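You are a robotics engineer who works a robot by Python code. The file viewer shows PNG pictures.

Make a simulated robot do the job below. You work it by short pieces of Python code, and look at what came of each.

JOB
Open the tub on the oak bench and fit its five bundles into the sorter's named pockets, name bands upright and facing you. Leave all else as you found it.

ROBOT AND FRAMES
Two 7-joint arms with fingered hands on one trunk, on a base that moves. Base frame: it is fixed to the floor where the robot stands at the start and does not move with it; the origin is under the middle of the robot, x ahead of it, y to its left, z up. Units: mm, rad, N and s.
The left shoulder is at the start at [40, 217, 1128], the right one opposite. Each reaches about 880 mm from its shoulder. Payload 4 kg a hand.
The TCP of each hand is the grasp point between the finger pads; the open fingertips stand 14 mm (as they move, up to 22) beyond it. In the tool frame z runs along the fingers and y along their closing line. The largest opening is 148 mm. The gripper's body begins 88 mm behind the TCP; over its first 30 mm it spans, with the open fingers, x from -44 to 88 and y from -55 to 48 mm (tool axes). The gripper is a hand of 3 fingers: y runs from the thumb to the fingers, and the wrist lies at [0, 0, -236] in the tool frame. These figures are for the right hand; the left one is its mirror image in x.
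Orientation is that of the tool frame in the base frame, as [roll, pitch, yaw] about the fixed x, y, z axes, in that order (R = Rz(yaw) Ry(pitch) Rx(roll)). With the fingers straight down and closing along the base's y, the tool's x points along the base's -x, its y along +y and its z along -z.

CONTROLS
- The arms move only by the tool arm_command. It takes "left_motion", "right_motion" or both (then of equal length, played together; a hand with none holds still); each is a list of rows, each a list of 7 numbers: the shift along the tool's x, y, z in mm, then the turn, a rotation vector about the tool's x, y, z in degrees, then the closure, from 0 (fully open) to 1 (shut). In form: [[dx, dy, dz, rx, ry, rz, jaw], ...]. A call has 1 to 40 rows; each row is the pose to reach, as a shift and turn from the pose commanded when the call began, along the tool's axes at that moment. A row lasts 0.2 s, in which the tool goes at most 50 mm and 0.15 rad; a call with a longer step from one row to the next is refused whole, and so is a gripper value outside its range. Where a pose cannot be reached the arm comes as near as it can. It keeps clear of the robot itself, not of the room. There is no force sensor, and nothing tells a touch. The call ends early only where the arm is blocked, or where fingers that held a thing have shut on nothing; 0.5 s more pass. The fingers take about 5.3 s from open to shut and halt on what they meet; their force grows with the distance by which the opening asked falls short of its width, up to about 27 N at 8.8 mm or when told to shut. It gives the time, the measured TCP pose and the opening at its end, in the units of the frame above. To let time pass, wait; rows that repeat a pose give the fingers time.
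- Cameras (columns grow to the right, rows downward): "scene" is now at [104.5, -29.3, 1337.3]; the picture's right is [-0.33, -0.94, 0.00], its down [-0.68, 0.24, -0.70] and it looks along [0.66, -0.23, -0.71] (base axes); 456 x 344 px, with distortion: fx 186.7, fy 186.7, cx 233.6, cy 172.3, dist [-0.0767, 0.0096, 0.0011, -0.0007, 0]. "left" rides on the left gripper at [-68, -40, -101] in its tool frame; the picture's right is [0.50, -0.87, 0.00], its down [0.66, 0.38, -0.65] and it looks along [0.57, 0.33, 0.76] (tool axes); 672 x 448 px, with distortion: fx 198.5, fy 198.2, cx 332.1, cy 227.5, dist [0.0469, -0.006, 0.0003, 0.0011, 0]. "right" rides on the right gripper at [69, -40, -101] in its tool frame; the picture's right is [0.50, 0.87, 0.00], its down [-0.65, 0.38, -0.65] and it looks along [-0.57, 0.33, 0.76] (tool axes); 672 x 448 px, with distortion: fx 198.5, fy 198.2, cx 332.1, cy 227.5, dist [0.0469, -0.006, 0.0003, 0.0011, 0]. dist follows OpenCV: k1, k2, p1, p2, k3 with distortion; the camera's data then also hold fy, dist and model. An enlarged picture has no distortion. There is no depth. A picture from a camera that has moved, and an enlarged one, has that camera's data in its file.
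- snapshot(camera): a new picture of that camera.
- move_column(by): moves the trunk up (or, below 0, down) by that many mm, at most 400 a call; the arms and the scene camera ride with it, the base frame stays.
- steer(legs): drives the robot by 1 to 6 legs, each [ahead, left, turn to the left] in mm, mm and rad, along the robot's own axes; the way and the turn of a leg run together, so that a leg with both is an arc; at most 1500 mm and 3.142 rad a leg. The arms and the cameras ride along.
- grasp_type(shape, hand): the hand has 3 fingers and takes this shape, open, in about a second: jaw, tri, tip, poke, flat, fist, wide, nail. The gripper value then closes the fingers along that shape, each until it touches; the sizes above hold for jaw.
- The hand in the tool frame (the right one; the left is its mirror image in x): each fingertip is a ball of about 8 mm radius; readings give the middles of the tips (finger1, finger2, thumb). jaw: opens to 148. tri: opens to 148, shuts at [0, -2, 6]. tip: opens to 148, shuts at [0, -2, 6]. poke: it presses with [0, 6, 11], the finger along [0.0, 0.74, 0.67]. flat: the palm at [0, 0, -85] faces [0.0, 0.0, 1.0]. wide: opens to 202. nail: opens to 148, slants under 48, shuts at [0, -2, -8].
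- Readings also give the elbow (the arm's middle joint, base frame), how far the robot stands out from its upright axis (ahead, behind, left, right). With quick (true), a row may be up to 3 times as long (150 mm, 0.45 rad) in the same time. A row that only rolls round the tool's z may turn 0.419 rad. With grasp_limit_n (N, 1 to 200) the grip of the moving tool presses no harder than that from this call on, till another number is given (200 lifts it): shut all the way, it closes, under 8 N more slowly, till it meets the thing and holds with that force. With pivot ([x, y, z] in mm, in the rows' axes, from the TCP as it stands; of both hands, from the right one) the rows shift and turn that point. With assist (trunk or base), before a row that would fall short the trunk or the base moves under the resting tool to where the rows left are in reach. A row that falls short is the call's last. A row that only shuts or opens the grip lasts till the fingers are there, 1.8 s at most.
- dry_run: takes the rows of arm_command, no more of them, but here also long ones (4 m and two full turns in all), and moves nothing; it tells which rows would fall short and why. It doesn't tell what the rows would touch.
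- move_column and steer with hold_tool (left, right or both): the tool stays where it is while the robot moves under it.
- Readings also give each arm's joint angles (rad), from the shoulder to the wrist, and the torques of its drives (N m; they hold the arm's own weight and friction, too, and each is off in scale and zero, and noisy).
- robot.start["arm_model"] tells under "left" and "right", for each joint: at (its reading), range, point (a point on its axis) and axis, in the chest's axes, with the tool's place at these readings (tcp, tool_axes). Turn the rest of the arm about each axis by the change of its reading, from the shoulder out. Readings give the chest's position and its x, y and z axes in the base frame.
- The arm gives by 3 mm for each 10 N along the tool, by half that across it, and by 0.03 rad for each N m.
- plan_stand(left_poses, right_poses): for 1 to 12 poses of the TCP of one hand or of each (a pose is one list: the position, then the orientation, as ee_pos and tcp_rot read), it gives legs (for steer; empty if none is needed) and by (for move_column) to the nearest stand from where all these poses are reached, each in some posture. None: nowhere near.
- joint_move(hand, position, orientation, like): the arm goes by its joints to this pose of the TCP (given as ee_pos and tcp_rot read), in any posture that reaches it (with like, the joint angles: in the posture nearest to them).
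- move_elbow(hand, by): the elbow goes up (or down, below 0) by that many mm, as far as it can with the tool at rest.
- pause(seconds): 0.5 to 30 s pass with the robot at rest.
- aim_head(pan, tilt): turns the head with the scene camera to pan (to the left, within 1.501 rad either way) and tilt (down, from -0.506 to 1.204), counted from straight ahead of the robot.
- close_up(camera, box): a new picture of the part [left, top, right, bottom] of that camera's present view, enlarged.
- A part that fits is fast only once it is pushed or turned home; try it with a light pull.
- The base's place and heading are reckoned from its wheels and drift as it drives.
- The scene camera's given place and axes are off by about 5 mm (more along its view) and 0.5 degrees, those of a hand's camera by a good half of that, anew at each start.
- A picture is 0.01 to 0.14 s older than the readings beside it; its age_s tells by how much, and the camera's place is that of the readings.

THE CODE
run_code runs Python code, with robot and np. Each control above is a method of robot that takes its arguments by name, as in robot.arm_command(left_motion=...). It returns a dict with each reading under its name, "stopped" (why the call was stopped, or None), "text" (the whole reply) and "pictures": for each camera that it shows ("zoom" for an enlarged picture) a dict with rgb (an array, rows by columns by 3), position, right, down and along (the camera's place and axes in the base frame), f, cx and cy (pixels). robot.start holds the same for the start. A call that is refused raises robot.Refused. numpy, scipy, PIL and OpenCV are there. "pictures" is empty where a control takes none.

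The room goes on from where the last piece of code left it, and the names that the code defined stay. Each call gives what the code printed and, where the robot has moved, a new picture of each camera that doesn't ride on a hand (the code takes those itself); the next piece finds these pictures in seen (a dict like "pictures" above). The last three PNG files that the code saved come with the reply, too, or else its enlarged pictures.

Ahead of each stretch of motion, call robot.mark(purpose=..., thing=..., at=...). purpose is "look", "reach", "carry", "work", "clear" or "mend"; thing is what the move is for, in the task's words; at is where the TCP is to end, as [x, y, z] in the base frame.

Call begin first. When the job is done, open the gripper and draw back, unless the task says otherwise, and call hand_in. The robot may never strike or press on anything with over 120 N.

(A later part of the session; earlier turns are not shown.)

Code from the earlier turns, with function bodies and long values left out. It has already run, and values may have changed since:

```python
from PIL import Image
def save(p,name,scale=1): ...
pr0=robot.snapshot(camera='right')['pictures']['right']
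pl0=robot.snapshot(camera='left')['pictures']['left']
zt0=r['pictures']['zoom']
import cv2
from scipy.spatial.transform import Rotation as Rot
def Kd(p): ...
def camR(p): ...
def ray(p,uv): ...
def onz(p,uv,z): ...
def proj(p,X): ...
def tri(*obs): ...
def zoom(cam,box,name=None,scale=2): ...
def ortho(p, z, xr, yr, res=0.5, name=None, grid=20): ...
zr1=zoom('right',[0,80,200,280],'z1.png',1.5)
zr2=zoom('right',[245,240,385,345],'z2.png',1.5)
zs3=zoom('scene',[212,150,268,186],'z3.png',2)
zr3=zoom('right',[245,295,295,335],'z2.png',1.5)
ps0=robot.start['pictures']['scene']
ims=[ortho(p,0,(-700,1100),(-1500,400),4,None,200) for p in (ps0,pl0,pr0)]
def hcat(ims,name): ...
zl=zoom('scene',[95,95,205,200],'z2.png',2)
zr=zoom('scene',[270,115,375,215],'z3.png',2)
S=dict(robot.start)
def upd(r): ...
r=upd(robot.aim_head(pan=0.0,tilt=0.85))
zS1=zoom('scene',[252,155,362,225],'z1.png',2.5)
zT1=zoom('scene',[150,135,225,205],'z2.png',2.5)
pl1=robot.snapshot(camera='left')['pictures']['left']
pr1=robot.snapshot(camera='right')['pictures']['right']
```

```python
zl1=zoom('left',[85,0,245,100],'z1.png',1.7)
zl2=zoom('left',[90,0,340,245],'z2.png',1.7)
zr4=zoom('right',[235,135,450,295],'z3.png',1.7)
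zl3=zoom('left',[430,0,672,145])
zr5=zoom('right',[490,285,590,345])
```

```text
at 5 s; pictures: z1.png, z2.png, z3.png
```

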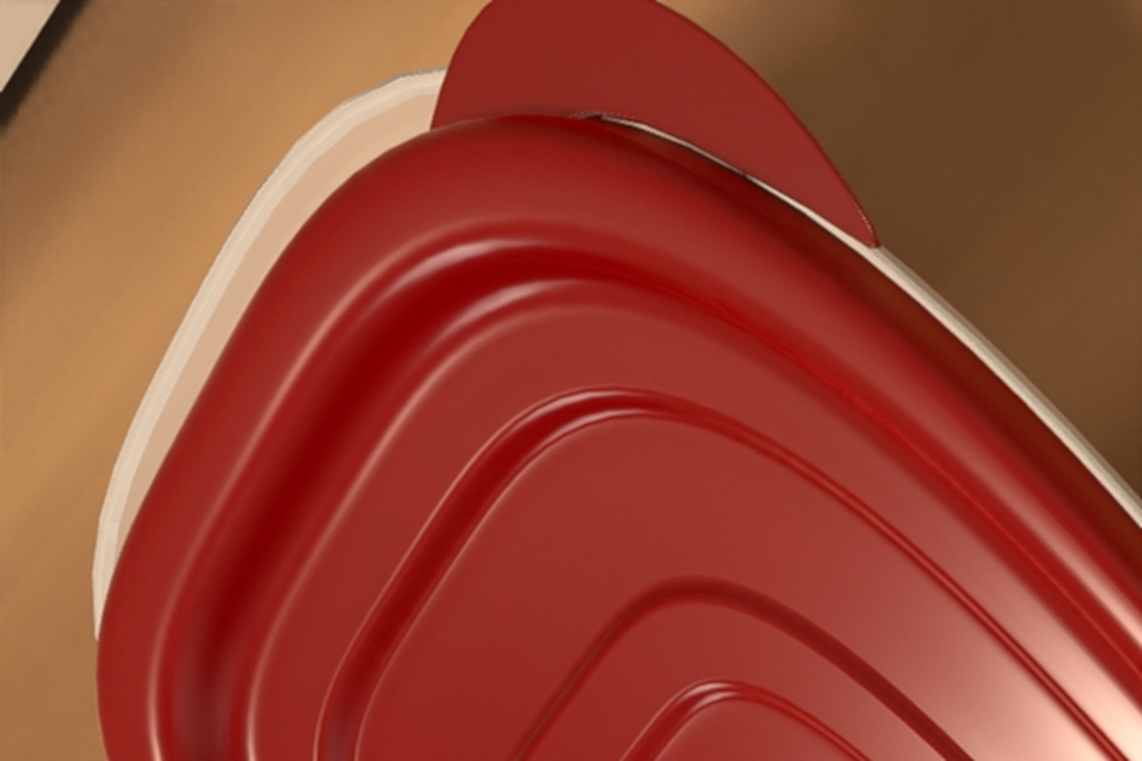

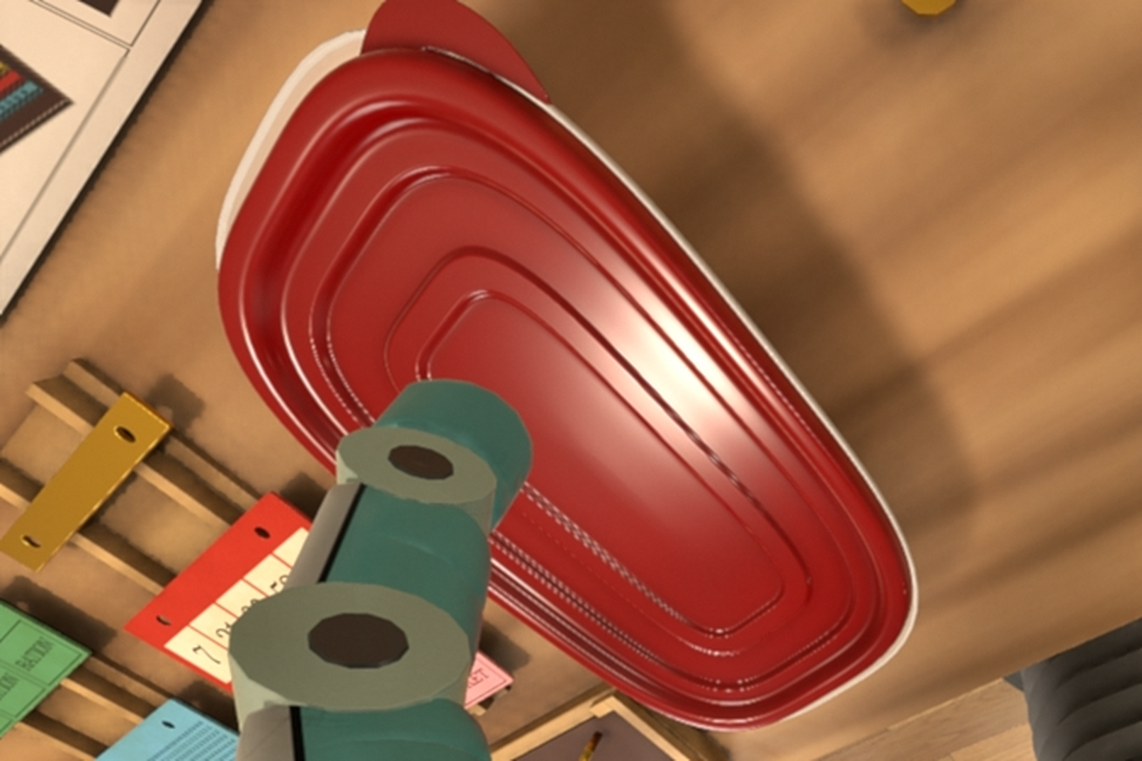

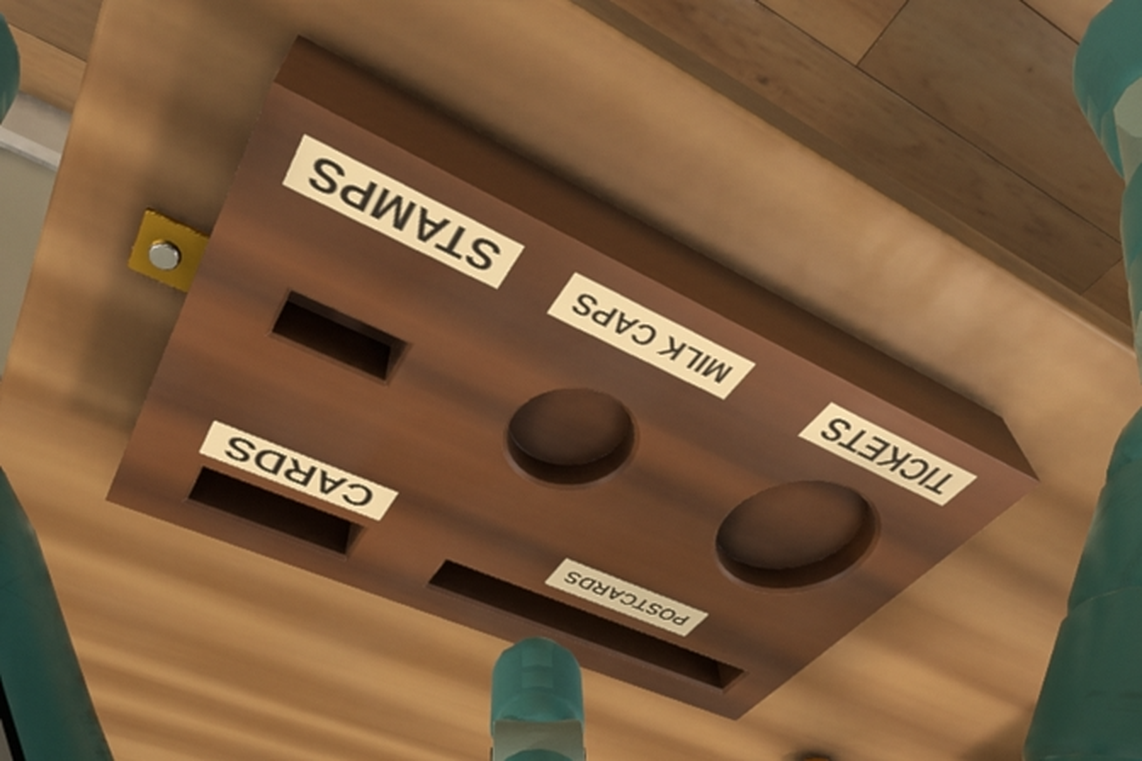

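```python
def U(uv,s): return (uv[0]/s-0.5+0.5/s,uv[1]/s-0.5+0.5/s)
print('tab near end',tri((zT1,U((801,166),2.5)),(zl1,U((879,246),1.7))))
print('brass hole',tri((zT1,U((48,209),2.5)),(zl2,U((125,434),1.7))))
print('brass corner',tri((zT1,U((114,194),2.5)),(zl2,U((126,392),1.7))))
print('red corner',tri((zT1,U((82,305),2.5)),(zl2,U((271,492),1.7))))
sc={'FL':((157,612),(1040,480)),'FR':((1071,603),(273,80)),'BL':((99,204),(736,719)),'BR':((862,196),(107,498)),'FLb':((143,667),(1002,418)),'FRb':((1017,659),(298,36)),
'stampsTL':((789,535),(500,289)),'stampsBR':((1022,578),(304,134)),'tickTL':((217,541),(944,506)),'tickBR':((439,584),(832,402)),'pcTL':((271,282),(686,637)),'cardsTR':((842,276),(200,454))}
for k,(a,b) in sc.items(): print(k,tri((zS1,U(a,2.5)),(zr4,U(b,1.7))))
hcat([ortho(p,z,(530,830),(-330,-120),0.5) for p,z in ((zT1,851),(zl2,851),(zl2,860))],'z1.png')
save(zr5,'z2.png',1.5)
save(zl3,'z3.png',1.5)
```

```text
tab near end (array([ 765.8, -290.8,  856.8]), [1.1, 1.1])
brass hole (array([799. , -27.8, 812.9]), [2.9, 2.9])
brass corner (array([806.9, -47.6, 812. ]), [2.7, 2.7])
red corner (array([753.8, -52.4, 811.4]), [2.5, 2.5])
FL (array([ 512.7, -500.6,  832.7]), [1.0, 1.0])
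FR (array([ 507.7, -775.1,  843. ]), [0.9, 0.9])
BL (array([ 681.1, -500.5,  832.8]), [2.3, 2.3])
BR (array([ 675.7, -776.3,  838.8]), [3.5, 3.5])
FLb (array([ 512.5, -500.7,  799. ]), [0.7, 0.7])
FRb (array([ 507.7, -775. ,  809.6]), [0.3, 0.3])
stampsTL (array([ 533.5, -699.9,  840.4]), [1.3, 1.3])
stampsBR (array([ 516.4, -763.9,  843.2]), [0.8, 0.8])
tickTL (array([ 536.6, -522.3,  835. ]), [1.0, 1.0])
tickBR (array([ 520. , -588.3,  836.1]), [0.9, 0.9])
pcTL (array([ 641.5, -556.7,  835.3]), [1.9, 1.9])
cardsTR (array([ 637.4, -754.6,  840.4]), [2.6, 2.6])
at 5 s; pictures: z1.png, z2.png, z3.png
```

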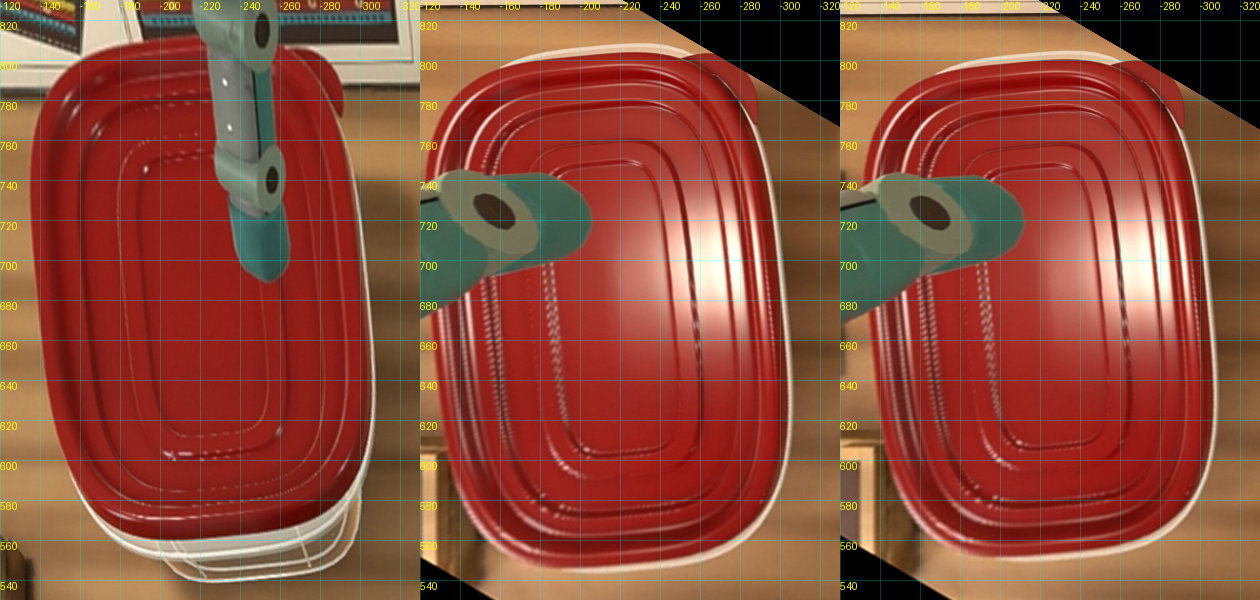

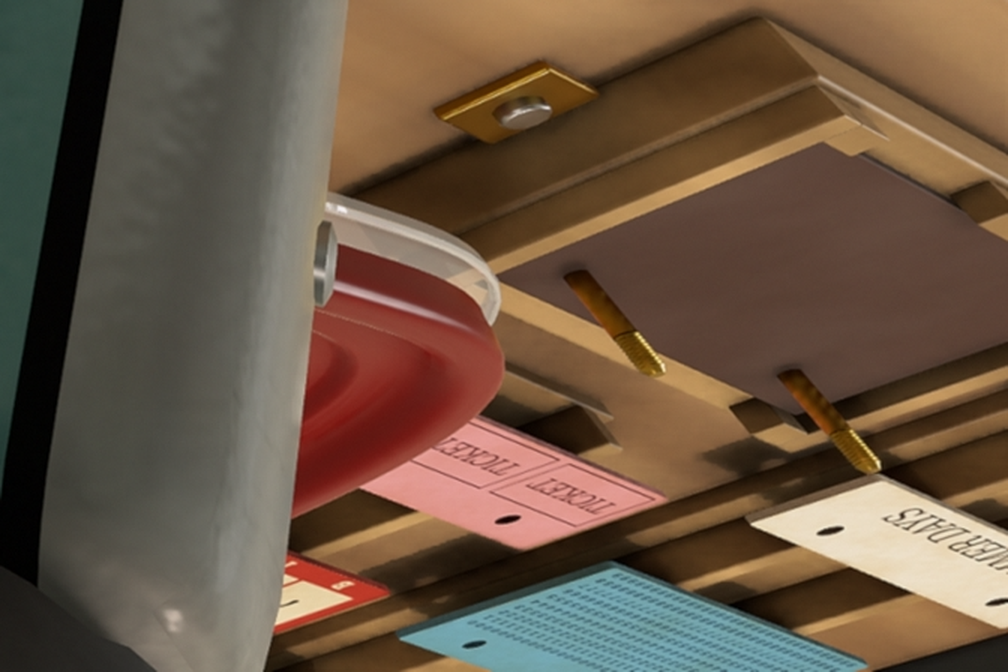

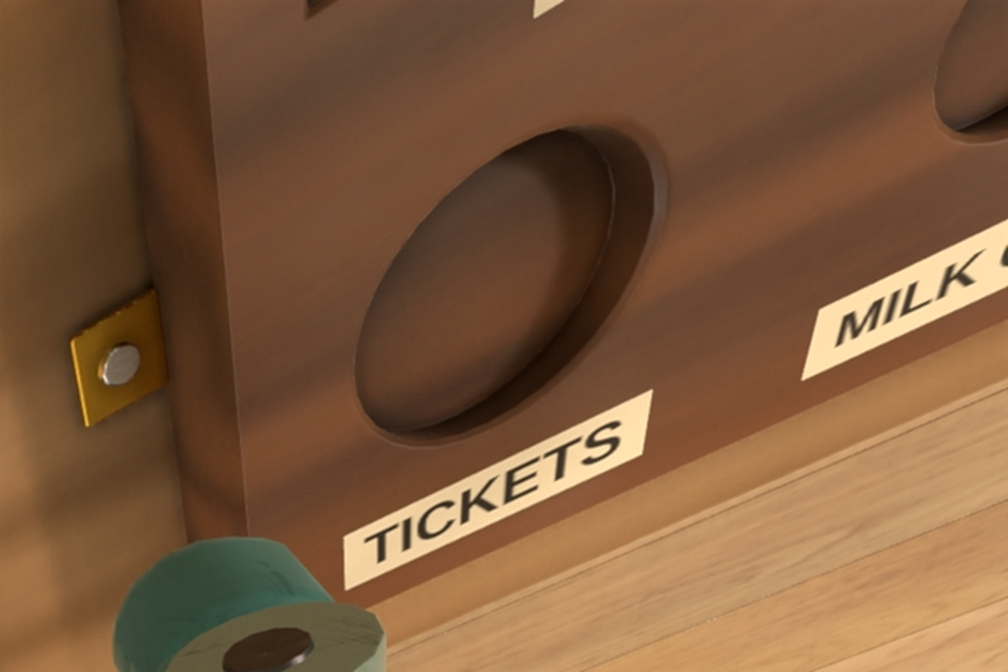

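```python
S1=dict(S)
zfR=zoom('right',[140,110,540,350],'z1.png',1.7)
zfL=zoom('left',[100,110,560,350],'z2.png',1.7)
zfsL=zoom('scene',[175,95,255,170]); zfsR=zoom('scene',[330,145,420,232])
hcat([Image.fromarray(p['rgb']).resize((912,694),Image.LANCZOS) for p in (zfsL,zfsR)],'z3.png')
```

```text
at 5 s; pictures: z1.png, z2.png, z3.png
```

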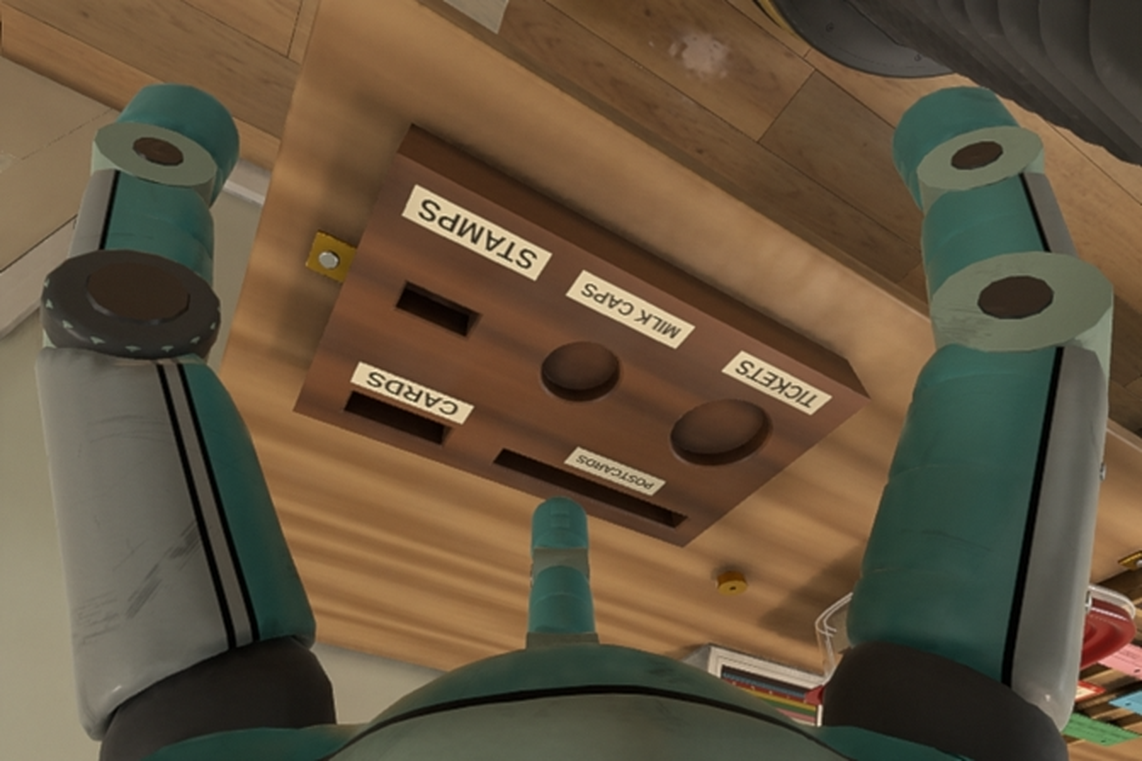

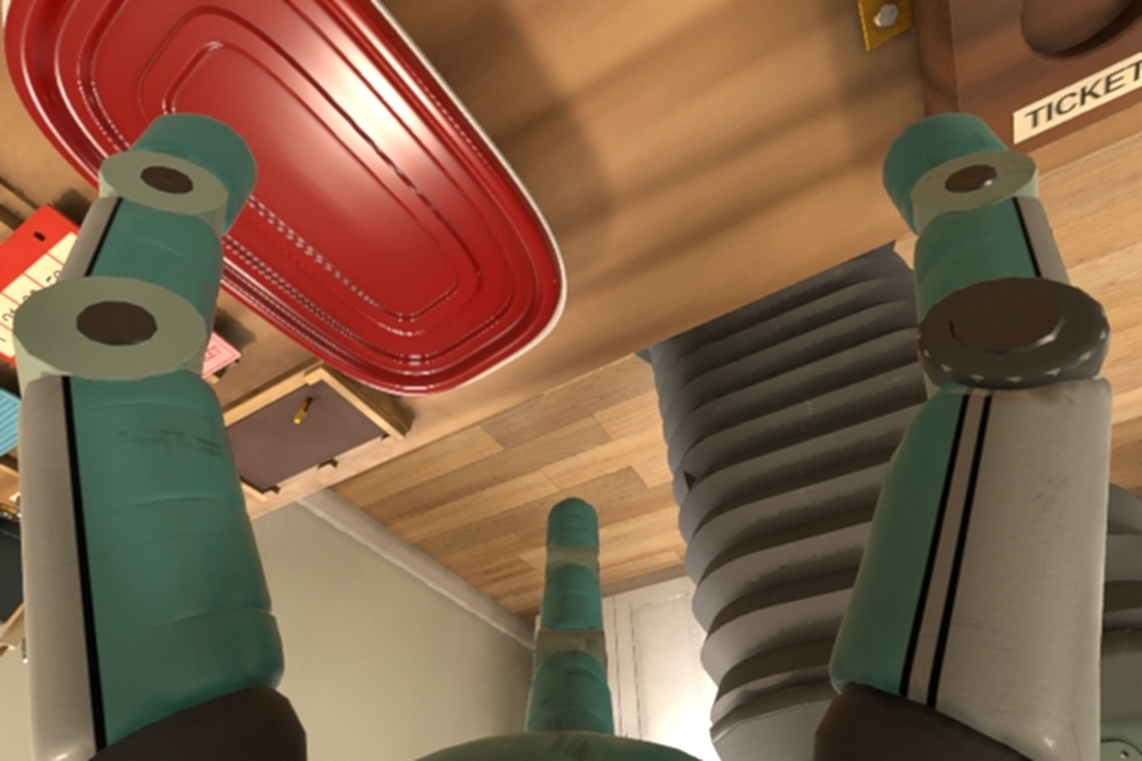

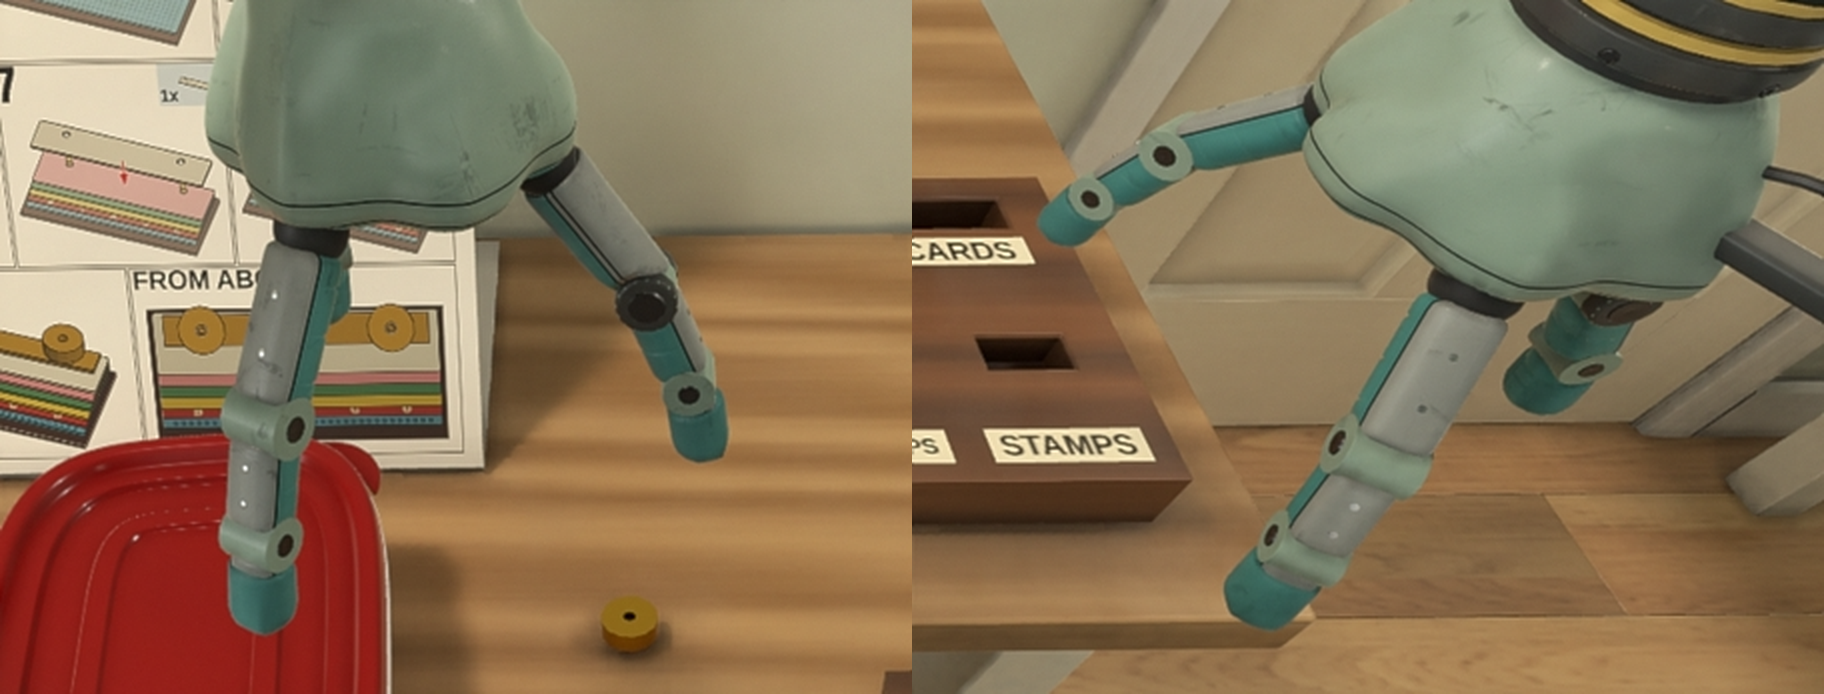

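```python
from scipy.optimize import least_squares
from scipy.ndimage import map_coordinates, gaussian_filter
def gray(p): return gaussian_filter(p['rgb'].astype(float).mean(2),0.7)
def edge_line(g,a,b,w=3,sign=0,n=25,lo=0.12,hi=0.88):
    a=np.array(a,float);b=np.array(b,float);d=(b-a)/np.linalg.norm(b-a);nn=np.array([-d[1],d[0]]);pts=[]
    ts=np.arange(-w,w+.01,0.1)
    for s in np.linspace(lo,hi,n):
        c=a+(b-a)*s;P=c+ts[:,None]*nn
        v=map_coordinates(g,[P[:,1],P[:,0]],order=3,mode='nearest',prefilter=False);dv=np.gradient(v)
        dv=np.abs(dv) if sign==0 else dv*sign
        pts.append(P[np.argmax(dv)])
    l=cv2.fitLine(np.array(pts,np.float32),cv2.DIST_HUBER,0.3,0.01,0.01)[:,0]
    return np.cross([l[2],l[3],1],[l[2]+l[0],l[3]+l[1],1])
def quad(p,c,w=3):
    g=gray(p);c=np.array(c,float)
    for ww in (w,1.5):
        L=[edge_line(g,c[i],c[(i+1)%4],ww) for i in range(4)]
        c=np.array([(lambda h:h[:2]/h[2])(np.cross(L[i-1],L[i])) for i in range(4)])
    return c
def pose(s,h): return np.array(s[h+'_ee_pos'],float),Rot.from_euler('xyz',s[h+'_tcp_rot']).as_matrix()
S0=robot.start
OBS=[] # (pic,cam,viewid,stand,key,uv,sig_px)
def add(p,cam,view,stand,key,uv,s=None,sig=0.7): OBS.append((p,cam,view,stand,key,np.array(U(uv,s) if s else uv,float),sig))
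def addq(p,cam,view,stand,name,c,s):
    q=quad(p,[U(x,s) for x in c])
    for k,uv in zip(('TL','TR','BR','BL'),q): add(p,cam,view,stand,'s_'+name+k,uv,None,0.35)
addq(zS1,'scene','s1',1,'pc',[(271,282),(461,280),(470,316),(278,318)],2.5)
addq(zS1,'scene','s1',1,'ca',[(654,278),(842,276),(859,313),(667,314)],2.5)
addq(zS1,'scene','s1',1,'ti',[(217,541),(428,538),(439,584),(223,586)],2.5)
addq(zS1,'scene','s1',1,'mi',[(525,537),(736,535),(753,580),(538,583)],2.5)
addq(zS1,'scene','s1',1,'st',[(789,535),(999,532),(1022,578),(807,580)],2.5)
addq(zr4,'right','r1',1,'pc',[(686,637),(545,583),(566,558),(709,613)],1.7)
addq(zr4,'right','r1',1,'ca',[(381,521),(200,454),(215,421),(398,492)],1.7)
addq(zr4,'right','r1',1,'ti',[(944,506),(798,436),(832,402),(977,476)],1.7)
addq(zr4,'right','r1',1,'mi',[(725,399),(547,313),(576,273),(756,364)],1.7)
addq(zr4,'right','r1',1,'st',[(500,289),(283,184),(304,134),(525,247)],1.7)
addq(zl3,'left','l1',1,'ti',[(344,537),(653,389),(642,455),(345,591)],1.5)
add(zl3,'left','l1',1,'s_miTL',(819,310),1.5);add(zl3,'left','l1',1,'s_miBL',(802,380),1.5)
addq(zr1,'right','r0',0,'ti',[(506,371),(297,294),(290,255),(507,339)],1.5)
addq(zr1,'right','r0',0,'pc',[(421,508),(238,452),(231,425),(418,484)],1.5)
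for k in('FL','FR','BL','BR'):
    add(zS1,'scene','s1',1,'s_'+k,sc[k][0],2.5);add(zr4,'right','r1',1,'s_'+k,sc[k][1],1.7)
for k in('FLb','FRb'):
    add(zS1,'scene','s1',1,'b_'+k,sc[k][0],2.5);add(zr4,'right','r1',1,'b_'+k,sc[k][1],1.7)
add(zr,'scene','s0',0,'s_BL',(211,186),2);add(zr,'scene','s0',0,'s_FR',(727,249),2);add(zr,'scene','s0',0,'b_FLb',(343,386),2)
add(zr,'scene','s0',0,'s_stTL',(602,248),2);add(zr,'scene','s0',0,'s_stBL',(617,265),2);add(zr,'scene','s0',0,'s_stTR',(688,229),2)
add(zS1,'scene','s1',1,'p_screwS',(80,442),2.5);add(zl3,'left','l1',1,'p_screwS',(122,364),1.5)
add(zfsL,'scene','s1',1,'p_nut',(629,616),2);add(zt0,'scene','s0',0,'p_nut',(738,224),2);add(zfR,'right','r1',1,'p_nut',(733,588),1.7)
add(zT1,'scene','s1',1,'p_tab',(801,166),2.5,1.5);add(zl1,'left','l1',1,'p_tab',(879,246),1.7,2);add(zr3,'right','r0',0,'p_tab',(333,366),1.5,3)
add(zT1,'scene','s1',1,'p_bh',(48,209),2.5);add(zl2,'left','l1',1,'p_bh',(125,434),1.7)
add(zT1,'scene','s1',1,'p_bc',(114,194),2.5);add(zl2,'left','l1',1,'p_bc',(126,392),1.7)
add(zT1,'scene','s1',1,'p_rc',(82,305),2.5);add(zl2,'left','l1',1,'p_rc',(271,492),1.7);add(zl,'scene','s0',0,'p_rc',(731,407),2)
add(zs3,'scene','s0',0,'p_screwA',(58,676),2,1);add(zr2,'right','r0',0,'p_screwA',(906,188),1.5,1);add(zr5,'right','r1',1,'p_screwA',(525,117),1.5,1.5)
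add(zr5,'right','r1',1,'p_pinkhole',(508,520),1.5,1.5);add(zl,'scene','s0',0,'p_pinkhole',(551,549),2)
add(zr5,'right','r1',1,'p_pinkFL',(668,498),1.5,1.5);add(zl,'scene','s0',0,'p_pinkFL',(511,594),2);add(pl0,'left','l0',0,'p_pinkFL',(371,77),1.5)
add(zr2,'right','r0',0,'p_pinkFR',(904,367),1.5,1);add(zl,'scene','s0',0,'p_pinkFR',(764,535),2)
add(zr2,'right','r0',0,'p_redhole',(776,509),1.5,1);add(zl2,'left','l1',1,'p_redhole',(262,533),1.7)
RAD={'A':np.array([np.cos(np.pi/6),.5,0]),'B':np.array([-np.cos(np.pi/6),.5,0]),'T':np.array([0,-1.,0])}
FO=[] # finger obs: pic,cam,view,state,hand,finger,joint,side,uv
def addf(p,cam,view,st,hand,hv,f,j,side,uv,s): FO.append((p,cam,view,st,hand,hv,f,j,side,np.array(U(uv,s))))
addf(zfR,'right','r1',S1,'right','r1','T',0,1,(158,151),1.7);addf(zfR,'right','r1',S1,'right','r1','A',0,-1,(976,155),1.7);addf(zfR,'right','r1',S1,'right','r1','A',1,-1,(1015,297),1.7)
addf(zfL,'left','l1',S1,'left','l1','T',0,-1,(971,178),1.7);addf(zfL,'left','l1',S1,'left','l1','B',0,1,(167,179),1.7);addf(zfL,'left','l1',S1,'left','l1','B',1,1,(117,323),1.7)
addf(zfsL,'scene','s1',S1,'left','l1','A',1,-1,(295,430),2);addf(zfsL,'scene','s1',S1,'left','l1','A',0,-1,(285,545),2);addf(zfsL,'scene','s1',S1,'left','l1','T',0,1,(689,395),2)
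for f,j,sd,uv in (('B',1,-1,(1164,156)),('B',0,-1,(1089,199)),('A',1,1,(1338,442)),('A',0,1,(1273,535)),('T',0,1,(1591,370))): addf(zfsR,'scene','s1',S1,'right','r1',f,j,sd,(uv[0]-912,uv[1]),2)
for f,j,sd,uv in (('A',1,-1,(366,498)),('A',0,-1,(378,583)),('T',0,1,(668,409))): addf(zl,'scene','s0',S0,'left','l0',f,j,sd,uv,2)
for f,j,sd,uv in (('B',1,-1,(208,299)),('B',0,-1,(170,344)),('A',1,1,(373,490)),('A',0,1,(353,575)),('T',0,1,(531,386))): addf(zr,'scene','s0',S0,'right','r0',f,j,sd,uv,2)
def corr(p,c,v=None):
    R=camR(p);q=dict(p);o=np.array(p['position'],float)+R@c[3:6];R=R@Rot.from_rotvec(c[:3]).as_matrix()
    if v is not None: R=Rot.from_rotvec(v[:3]).as_matrix()@R;o=o+v[3:]
    q.update(position=o,right=R[:,0],down=R[:,1],along=R[:,2]);return q
def nrm(p,uv):
    K,d=Kd(p);return cv2.undistortPointsIter(np.array([[uv]],float),K,d,None,None,(3,100,1e-9))[0,0]
def BA(verbose=True):
    global CAL,PT,VW,ZS,ZB,FJ
    keys=sorted({o[4] for o in OBS});views=sorted({o[2] for o in OBS}|{o[2] for o in FO}|{o[5] for o in FO})
    idx={};x0=[];
    def reg(k,v): idx[k]=slice(len(x0),len(x0)+len(v));x0.extend(v)
    for c in('scene','left','right'): reg(c,[0]*6)
    reg('odo',[0,0,0]);reg('z',[832,798]);reg('fj',[80,-12,9,72,-40,10])
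    for v in views: reg('v'+v,[0]*6)
    for k in keys:
        ob=[(o[0],o[5]) for o in OBS if o[4]==k]
        reg(k,list(tri(*ob)[0]) if k[0]=='p' else list(onz(*ob[0],832 if k[0]=='s' else 798)[:2]))
    pre=[(camR(o[0]),np.array(o[0]['position'],float),nrm(o[0],o[5]),o[0]['f']) for o in OBS]
    pref=[(camR(o[0]),np.array(o[0]['position'],float),nrm(o[0],o[9]),o[0]['f'],pose(o[3],o[4])) for o in FO]
    def res(x,det=False):
        r=[];z=x[idx['z']];od=x[idx['odo']]
        Rc={c:Rot.from_rotvec(x[idx[c]][:3]).as_matrix() for c in('scene','left','right')}
        Rv={v:Rot.from_rotvec(x[idx['v'+v]][:3]).as_matrix() for v in views};Ro=Rot.from_rotvec([0,0,od[2]]).as_matrix()
        for o,(R,P,n,f) in zip(OBS,pre):
            k=o[4];X=x[idx[k]]
            if k[0]!='p': X=np.array([X[0],X[1],z[0] if k[0]=='s' else z[1]])
            if o[3]==0: X=Ro@X+[od[0],od[1],0]
            Xc=(X-P-R@x[idx[o[1]]][3:]-x[idx['v'+o[2]]][3:])@(Rv[o[2]]@R@Rc[o[1]])
            r.extend((Xc[:2]/Xc[2]-n)*f/o[6])
        fj=x[idx['fj']].reshape(2,3)
        for o,(R,P,n,f,(tp,tR)) in zip(FO,pref):
            a=RAD[o[6]];t=np.array([-a[1],a[0],0]);j=fj[o[7]]
            X=tp+x[idx['v'+o[5]]][3:]+tR@(a*j[0]+[0,0,j[1]]+t*j[2]*o[8])
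            Xc=(X-P-R@x[idx[o[1]]][3:]-x[idx['v'+o[2]]][3:])@((Rv[o[2]] if o[1]=='scene' else np.eye(3))@R@Rc[o[1]])
            r.extend((Xc[:2]/Xc[2]-n)*Xc[2]/0.6)
        if det: return np.array(r).reshape(-1,2)
        r.extend(x[idx['scene']]/[.007,.007,.007,4,4,7])
        for c in('left','right'): r.extend(x[idx[c]]/[.005,.005,.005,2.5,2.5,4])
        r.extend(od/[10,10,.01])
        for v in views: r.extend(x[idx['v'+v]]/[.0015,.0015,.0015,.5,.5,.5])
        return np.array(r)
    s=least_squares(res,np.array(x0,float),loss='soft_l1',f_scale=2,x_scale='jac',max_nfev=30);x=s.x
    CAL={c:x[idx[c]] for c in('scene','left','right')};ZS,ZB=x[idx['z']];FJ=x[idx['fj']]
    PT={k:(x[idx[k]] if k[0]=='p' else np.r_[x[idx[k]],ZS if k[0]=='s' else ZB]) for k in keys};VW={v:x[idx['v'+v]] for v in views}
    if verbose:
        for c in CAL: print(c,np.round(np.degrees(CAL[c][:3]),2).tolist(),CAL[c][3:])
        print('odo',x[idx['odo']][:2],np.degrees(x[idx['odo']][2]),'z',ZS,ZB,'fj',FJ,'cost',s.cost,len(s.fun)-len(x))
        for v in views: print(v,np.round(np.degrees(VW[v][:3]),2).tolist(),VW[v][3:])
        d=res(x,True)
        for o,e in zip([(o[2],o[4]) for o in OBS]+[(o[2],o[4],o[6],o[7]) for o in FO],d):
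            if np.abs(e).max()>2.5: print('res',o,e)
BA()
for k in PT: print(k,PT[k])
```

```text
scene [0.11, -0.18, 0.28] [ 2.2 -0.1  0.9]
left [-0.15, -0.06, 0.0] [ 1.6 -1.2  4.8]
right [-0.15, 0.0, -0.11] [-3.7  1.  -5.5]
odo [-0.6  3.5] -0.22242637399399642 z 833.9478102313592 798.5960031522166 fj [ 78.9 -14.1   8.2  67.  -46.3   9.3] cost 29.50335919447179 149
l0 [-0.01, 0.01, 0.0] [-0.2 -0.3 -0.1]
l1 [0.03, 0.0, 0.01] [0.2 0.3 0.6]
r0 [-0.01, 0.01, 0.07] [ 0.1  0.2 -0.1]
r1 [0.01, -0.03, -0.08] [-0.2 -0.2 -0.2]
s0 [-0.01, -0.03, -0.03] [0.1 0.1 0.1]
s1 [0.02, 0.02, 0.03] [-0.  -0.1 -0.1]
res ('s0', 's_stTR') [-3.6 -0.3]
b_FLb [ 514.3 -500.2  798.6]
b_FRb [ 513.8 -780.4  798.6]
p_bc [802.9 -51.9 816.5]
p_bh [795.5 -32.  817.1]
p_nut [ 739.7 -398.1  810.2]
p_pinkFL [624.7  96.1 815. ]
p_pinkFR [624.2 -54.  813.5]
p_pinkhole [653.5  71.  815.6]
p_rc [750.9 -56.  815.3]
p_redhole [742.4 -31.1 816.1]
p_screwA [ 546.3 -113.4  803. ]
p_screwS [ 599.3 -488.1  803.2]
p_tab [ 760.6 -292.6  863. ]
s_BL [ 683.8 -500.7  833.9]
s_BR [ 682.8 -780.6  833.9]
s_FL [ 513.8 -500.7  833.9]
s_FR [ 513.2 -780.4  833.9]
s_caBL [ 629.1 -692.5  833.9]
s_caBR [ 628.8 -759.1  833.9]
s_caTL [ 645.4 -692.5  833.9]
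s_caTR [ 645.3 -759.1  833.9]
s_miBL [ 522.8 -619.2  833.9]
s_miBR [ 522.5 -685.5  833.9]
s_miTL [ 539.  -619.   833.9]
s_miTR [ 538.9 -685.5  833.9]
s_pcBL [ 629.2 -557.1  833.9]
s_pcBR [ 629.  -623.6  833.9]
s_pcTL [ 645.6 -557.1  833.9]
s_pcTR [ 645.5 -623.6  833.9]
s_stBL [ 522.5 -702.3  833.9]
s_stBR [ 522.4 -768.8  833.9]
s_stTL [ 538.9 -702.3  833.9]
s_stTR [ 538.6 -768.8  833.9]
s_tiBL [ 522.9 -521.7  833.9]
s_tiBR [ 522.8 -588.1  833.9]
s_tiTL [ 539.3 -521.8  833.9]
s_tiTR [ 539.1 -588.2  833.9]
at 5 s; pictures: none, as the robot has not moved
```

```python
def C(p,cam,view=None): return corr(p,CAL[cam],VW.get(view))
hcat([ortho(C(p,c,v),ZS,(505,695),(-790,-490),0.35,None,10) for p,c,v in ((zS1,'scene','s1'),(zr4,'right','r1'))],'z1.png')
hcat([ortho(C(p,c,v),z,(530,830),(-330,-120),0.4) for p,c,v,z in ((zT1,'scene','s1',861),(zl2,'left','l1',861),(zl2,'left','l1',870))],'z2.png')
zN=zoom('scene',[157,172,211,204],'z3.png',2.5)
```

```text
at 5 s; pictures: z1.png, z2.png, z3.png
```

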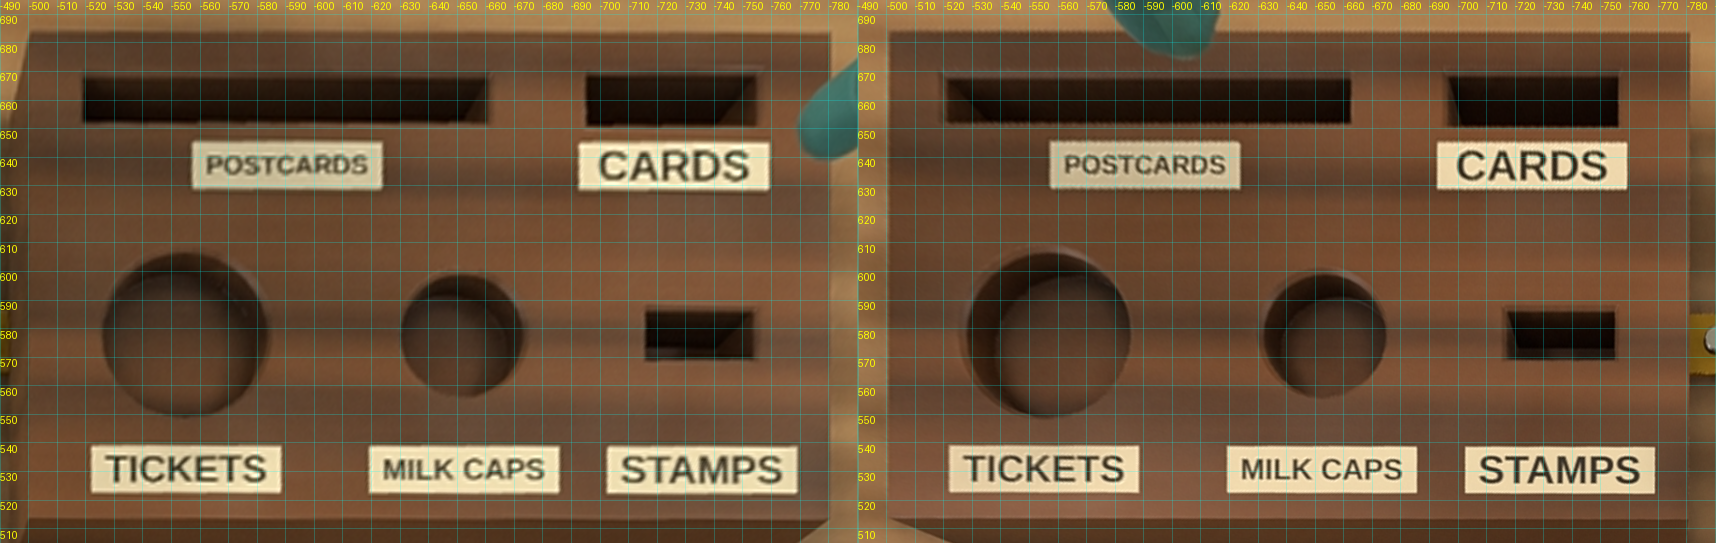

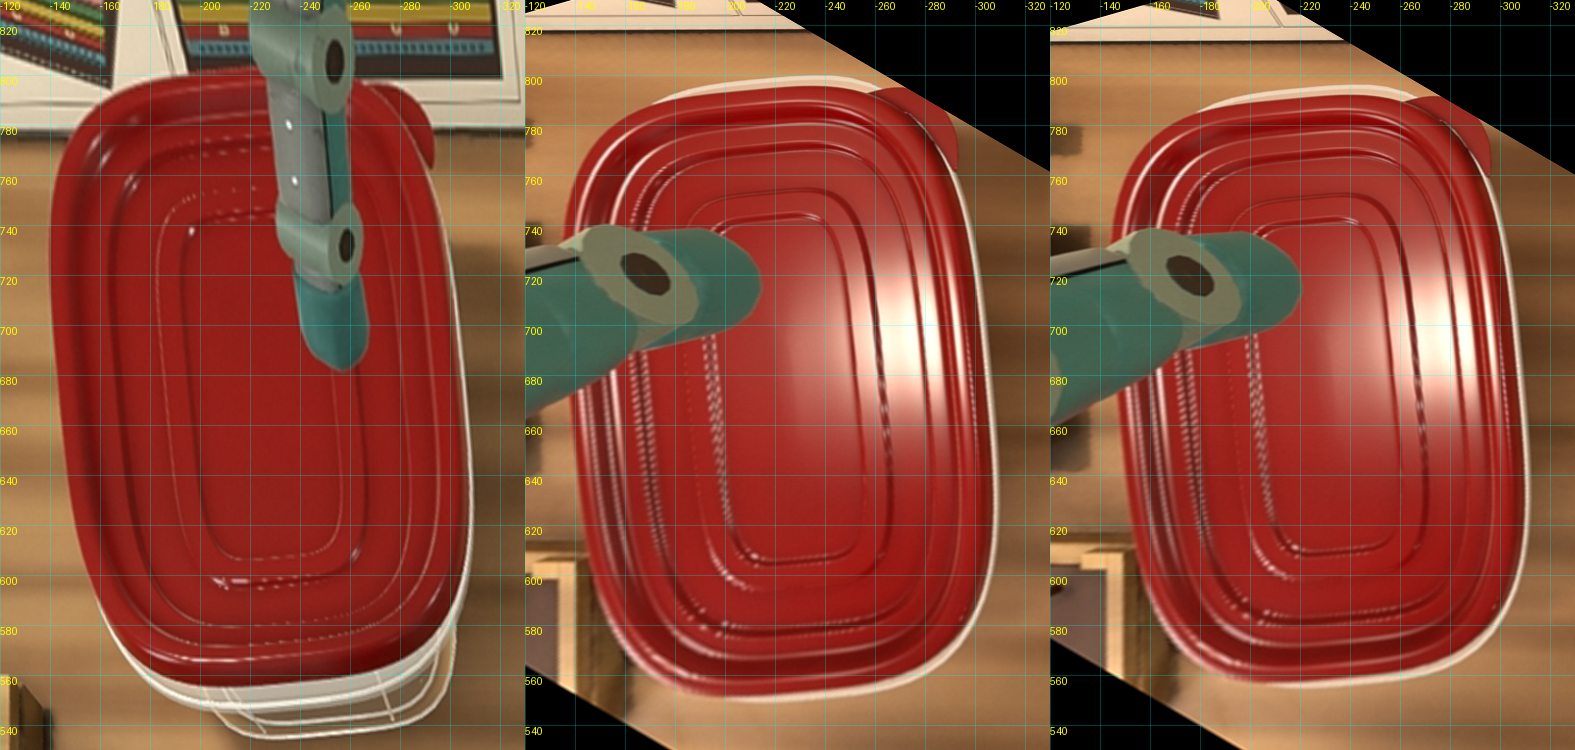

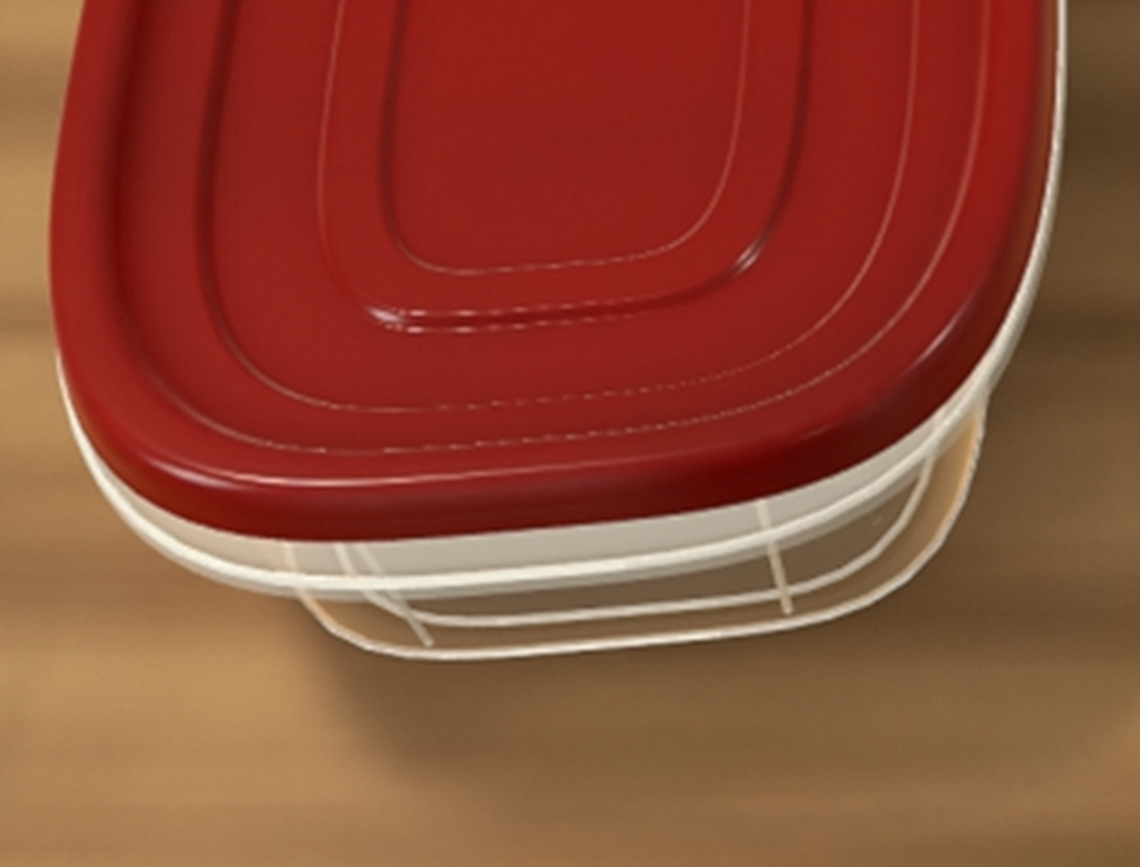

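```python
zTab=zoom('scene',[186,133,216,155]); zTabL=zoom('left',[130,0,210,50])
hcat([ortho(C(p,c,v),z,(740,815),(-310,-215),0.125,None,5) for p,c,v,z in ((zTab,'scene','s1',863),(zl1,'left','l1',863))],'z1.png')
zP=zoom('scene',[105,55,235,160],'z2.png',2.5)
save(zTabL,'z3.png',1.5)
```

```text
at 5 s; pictures: z1.png, z2.png, z3.png
```

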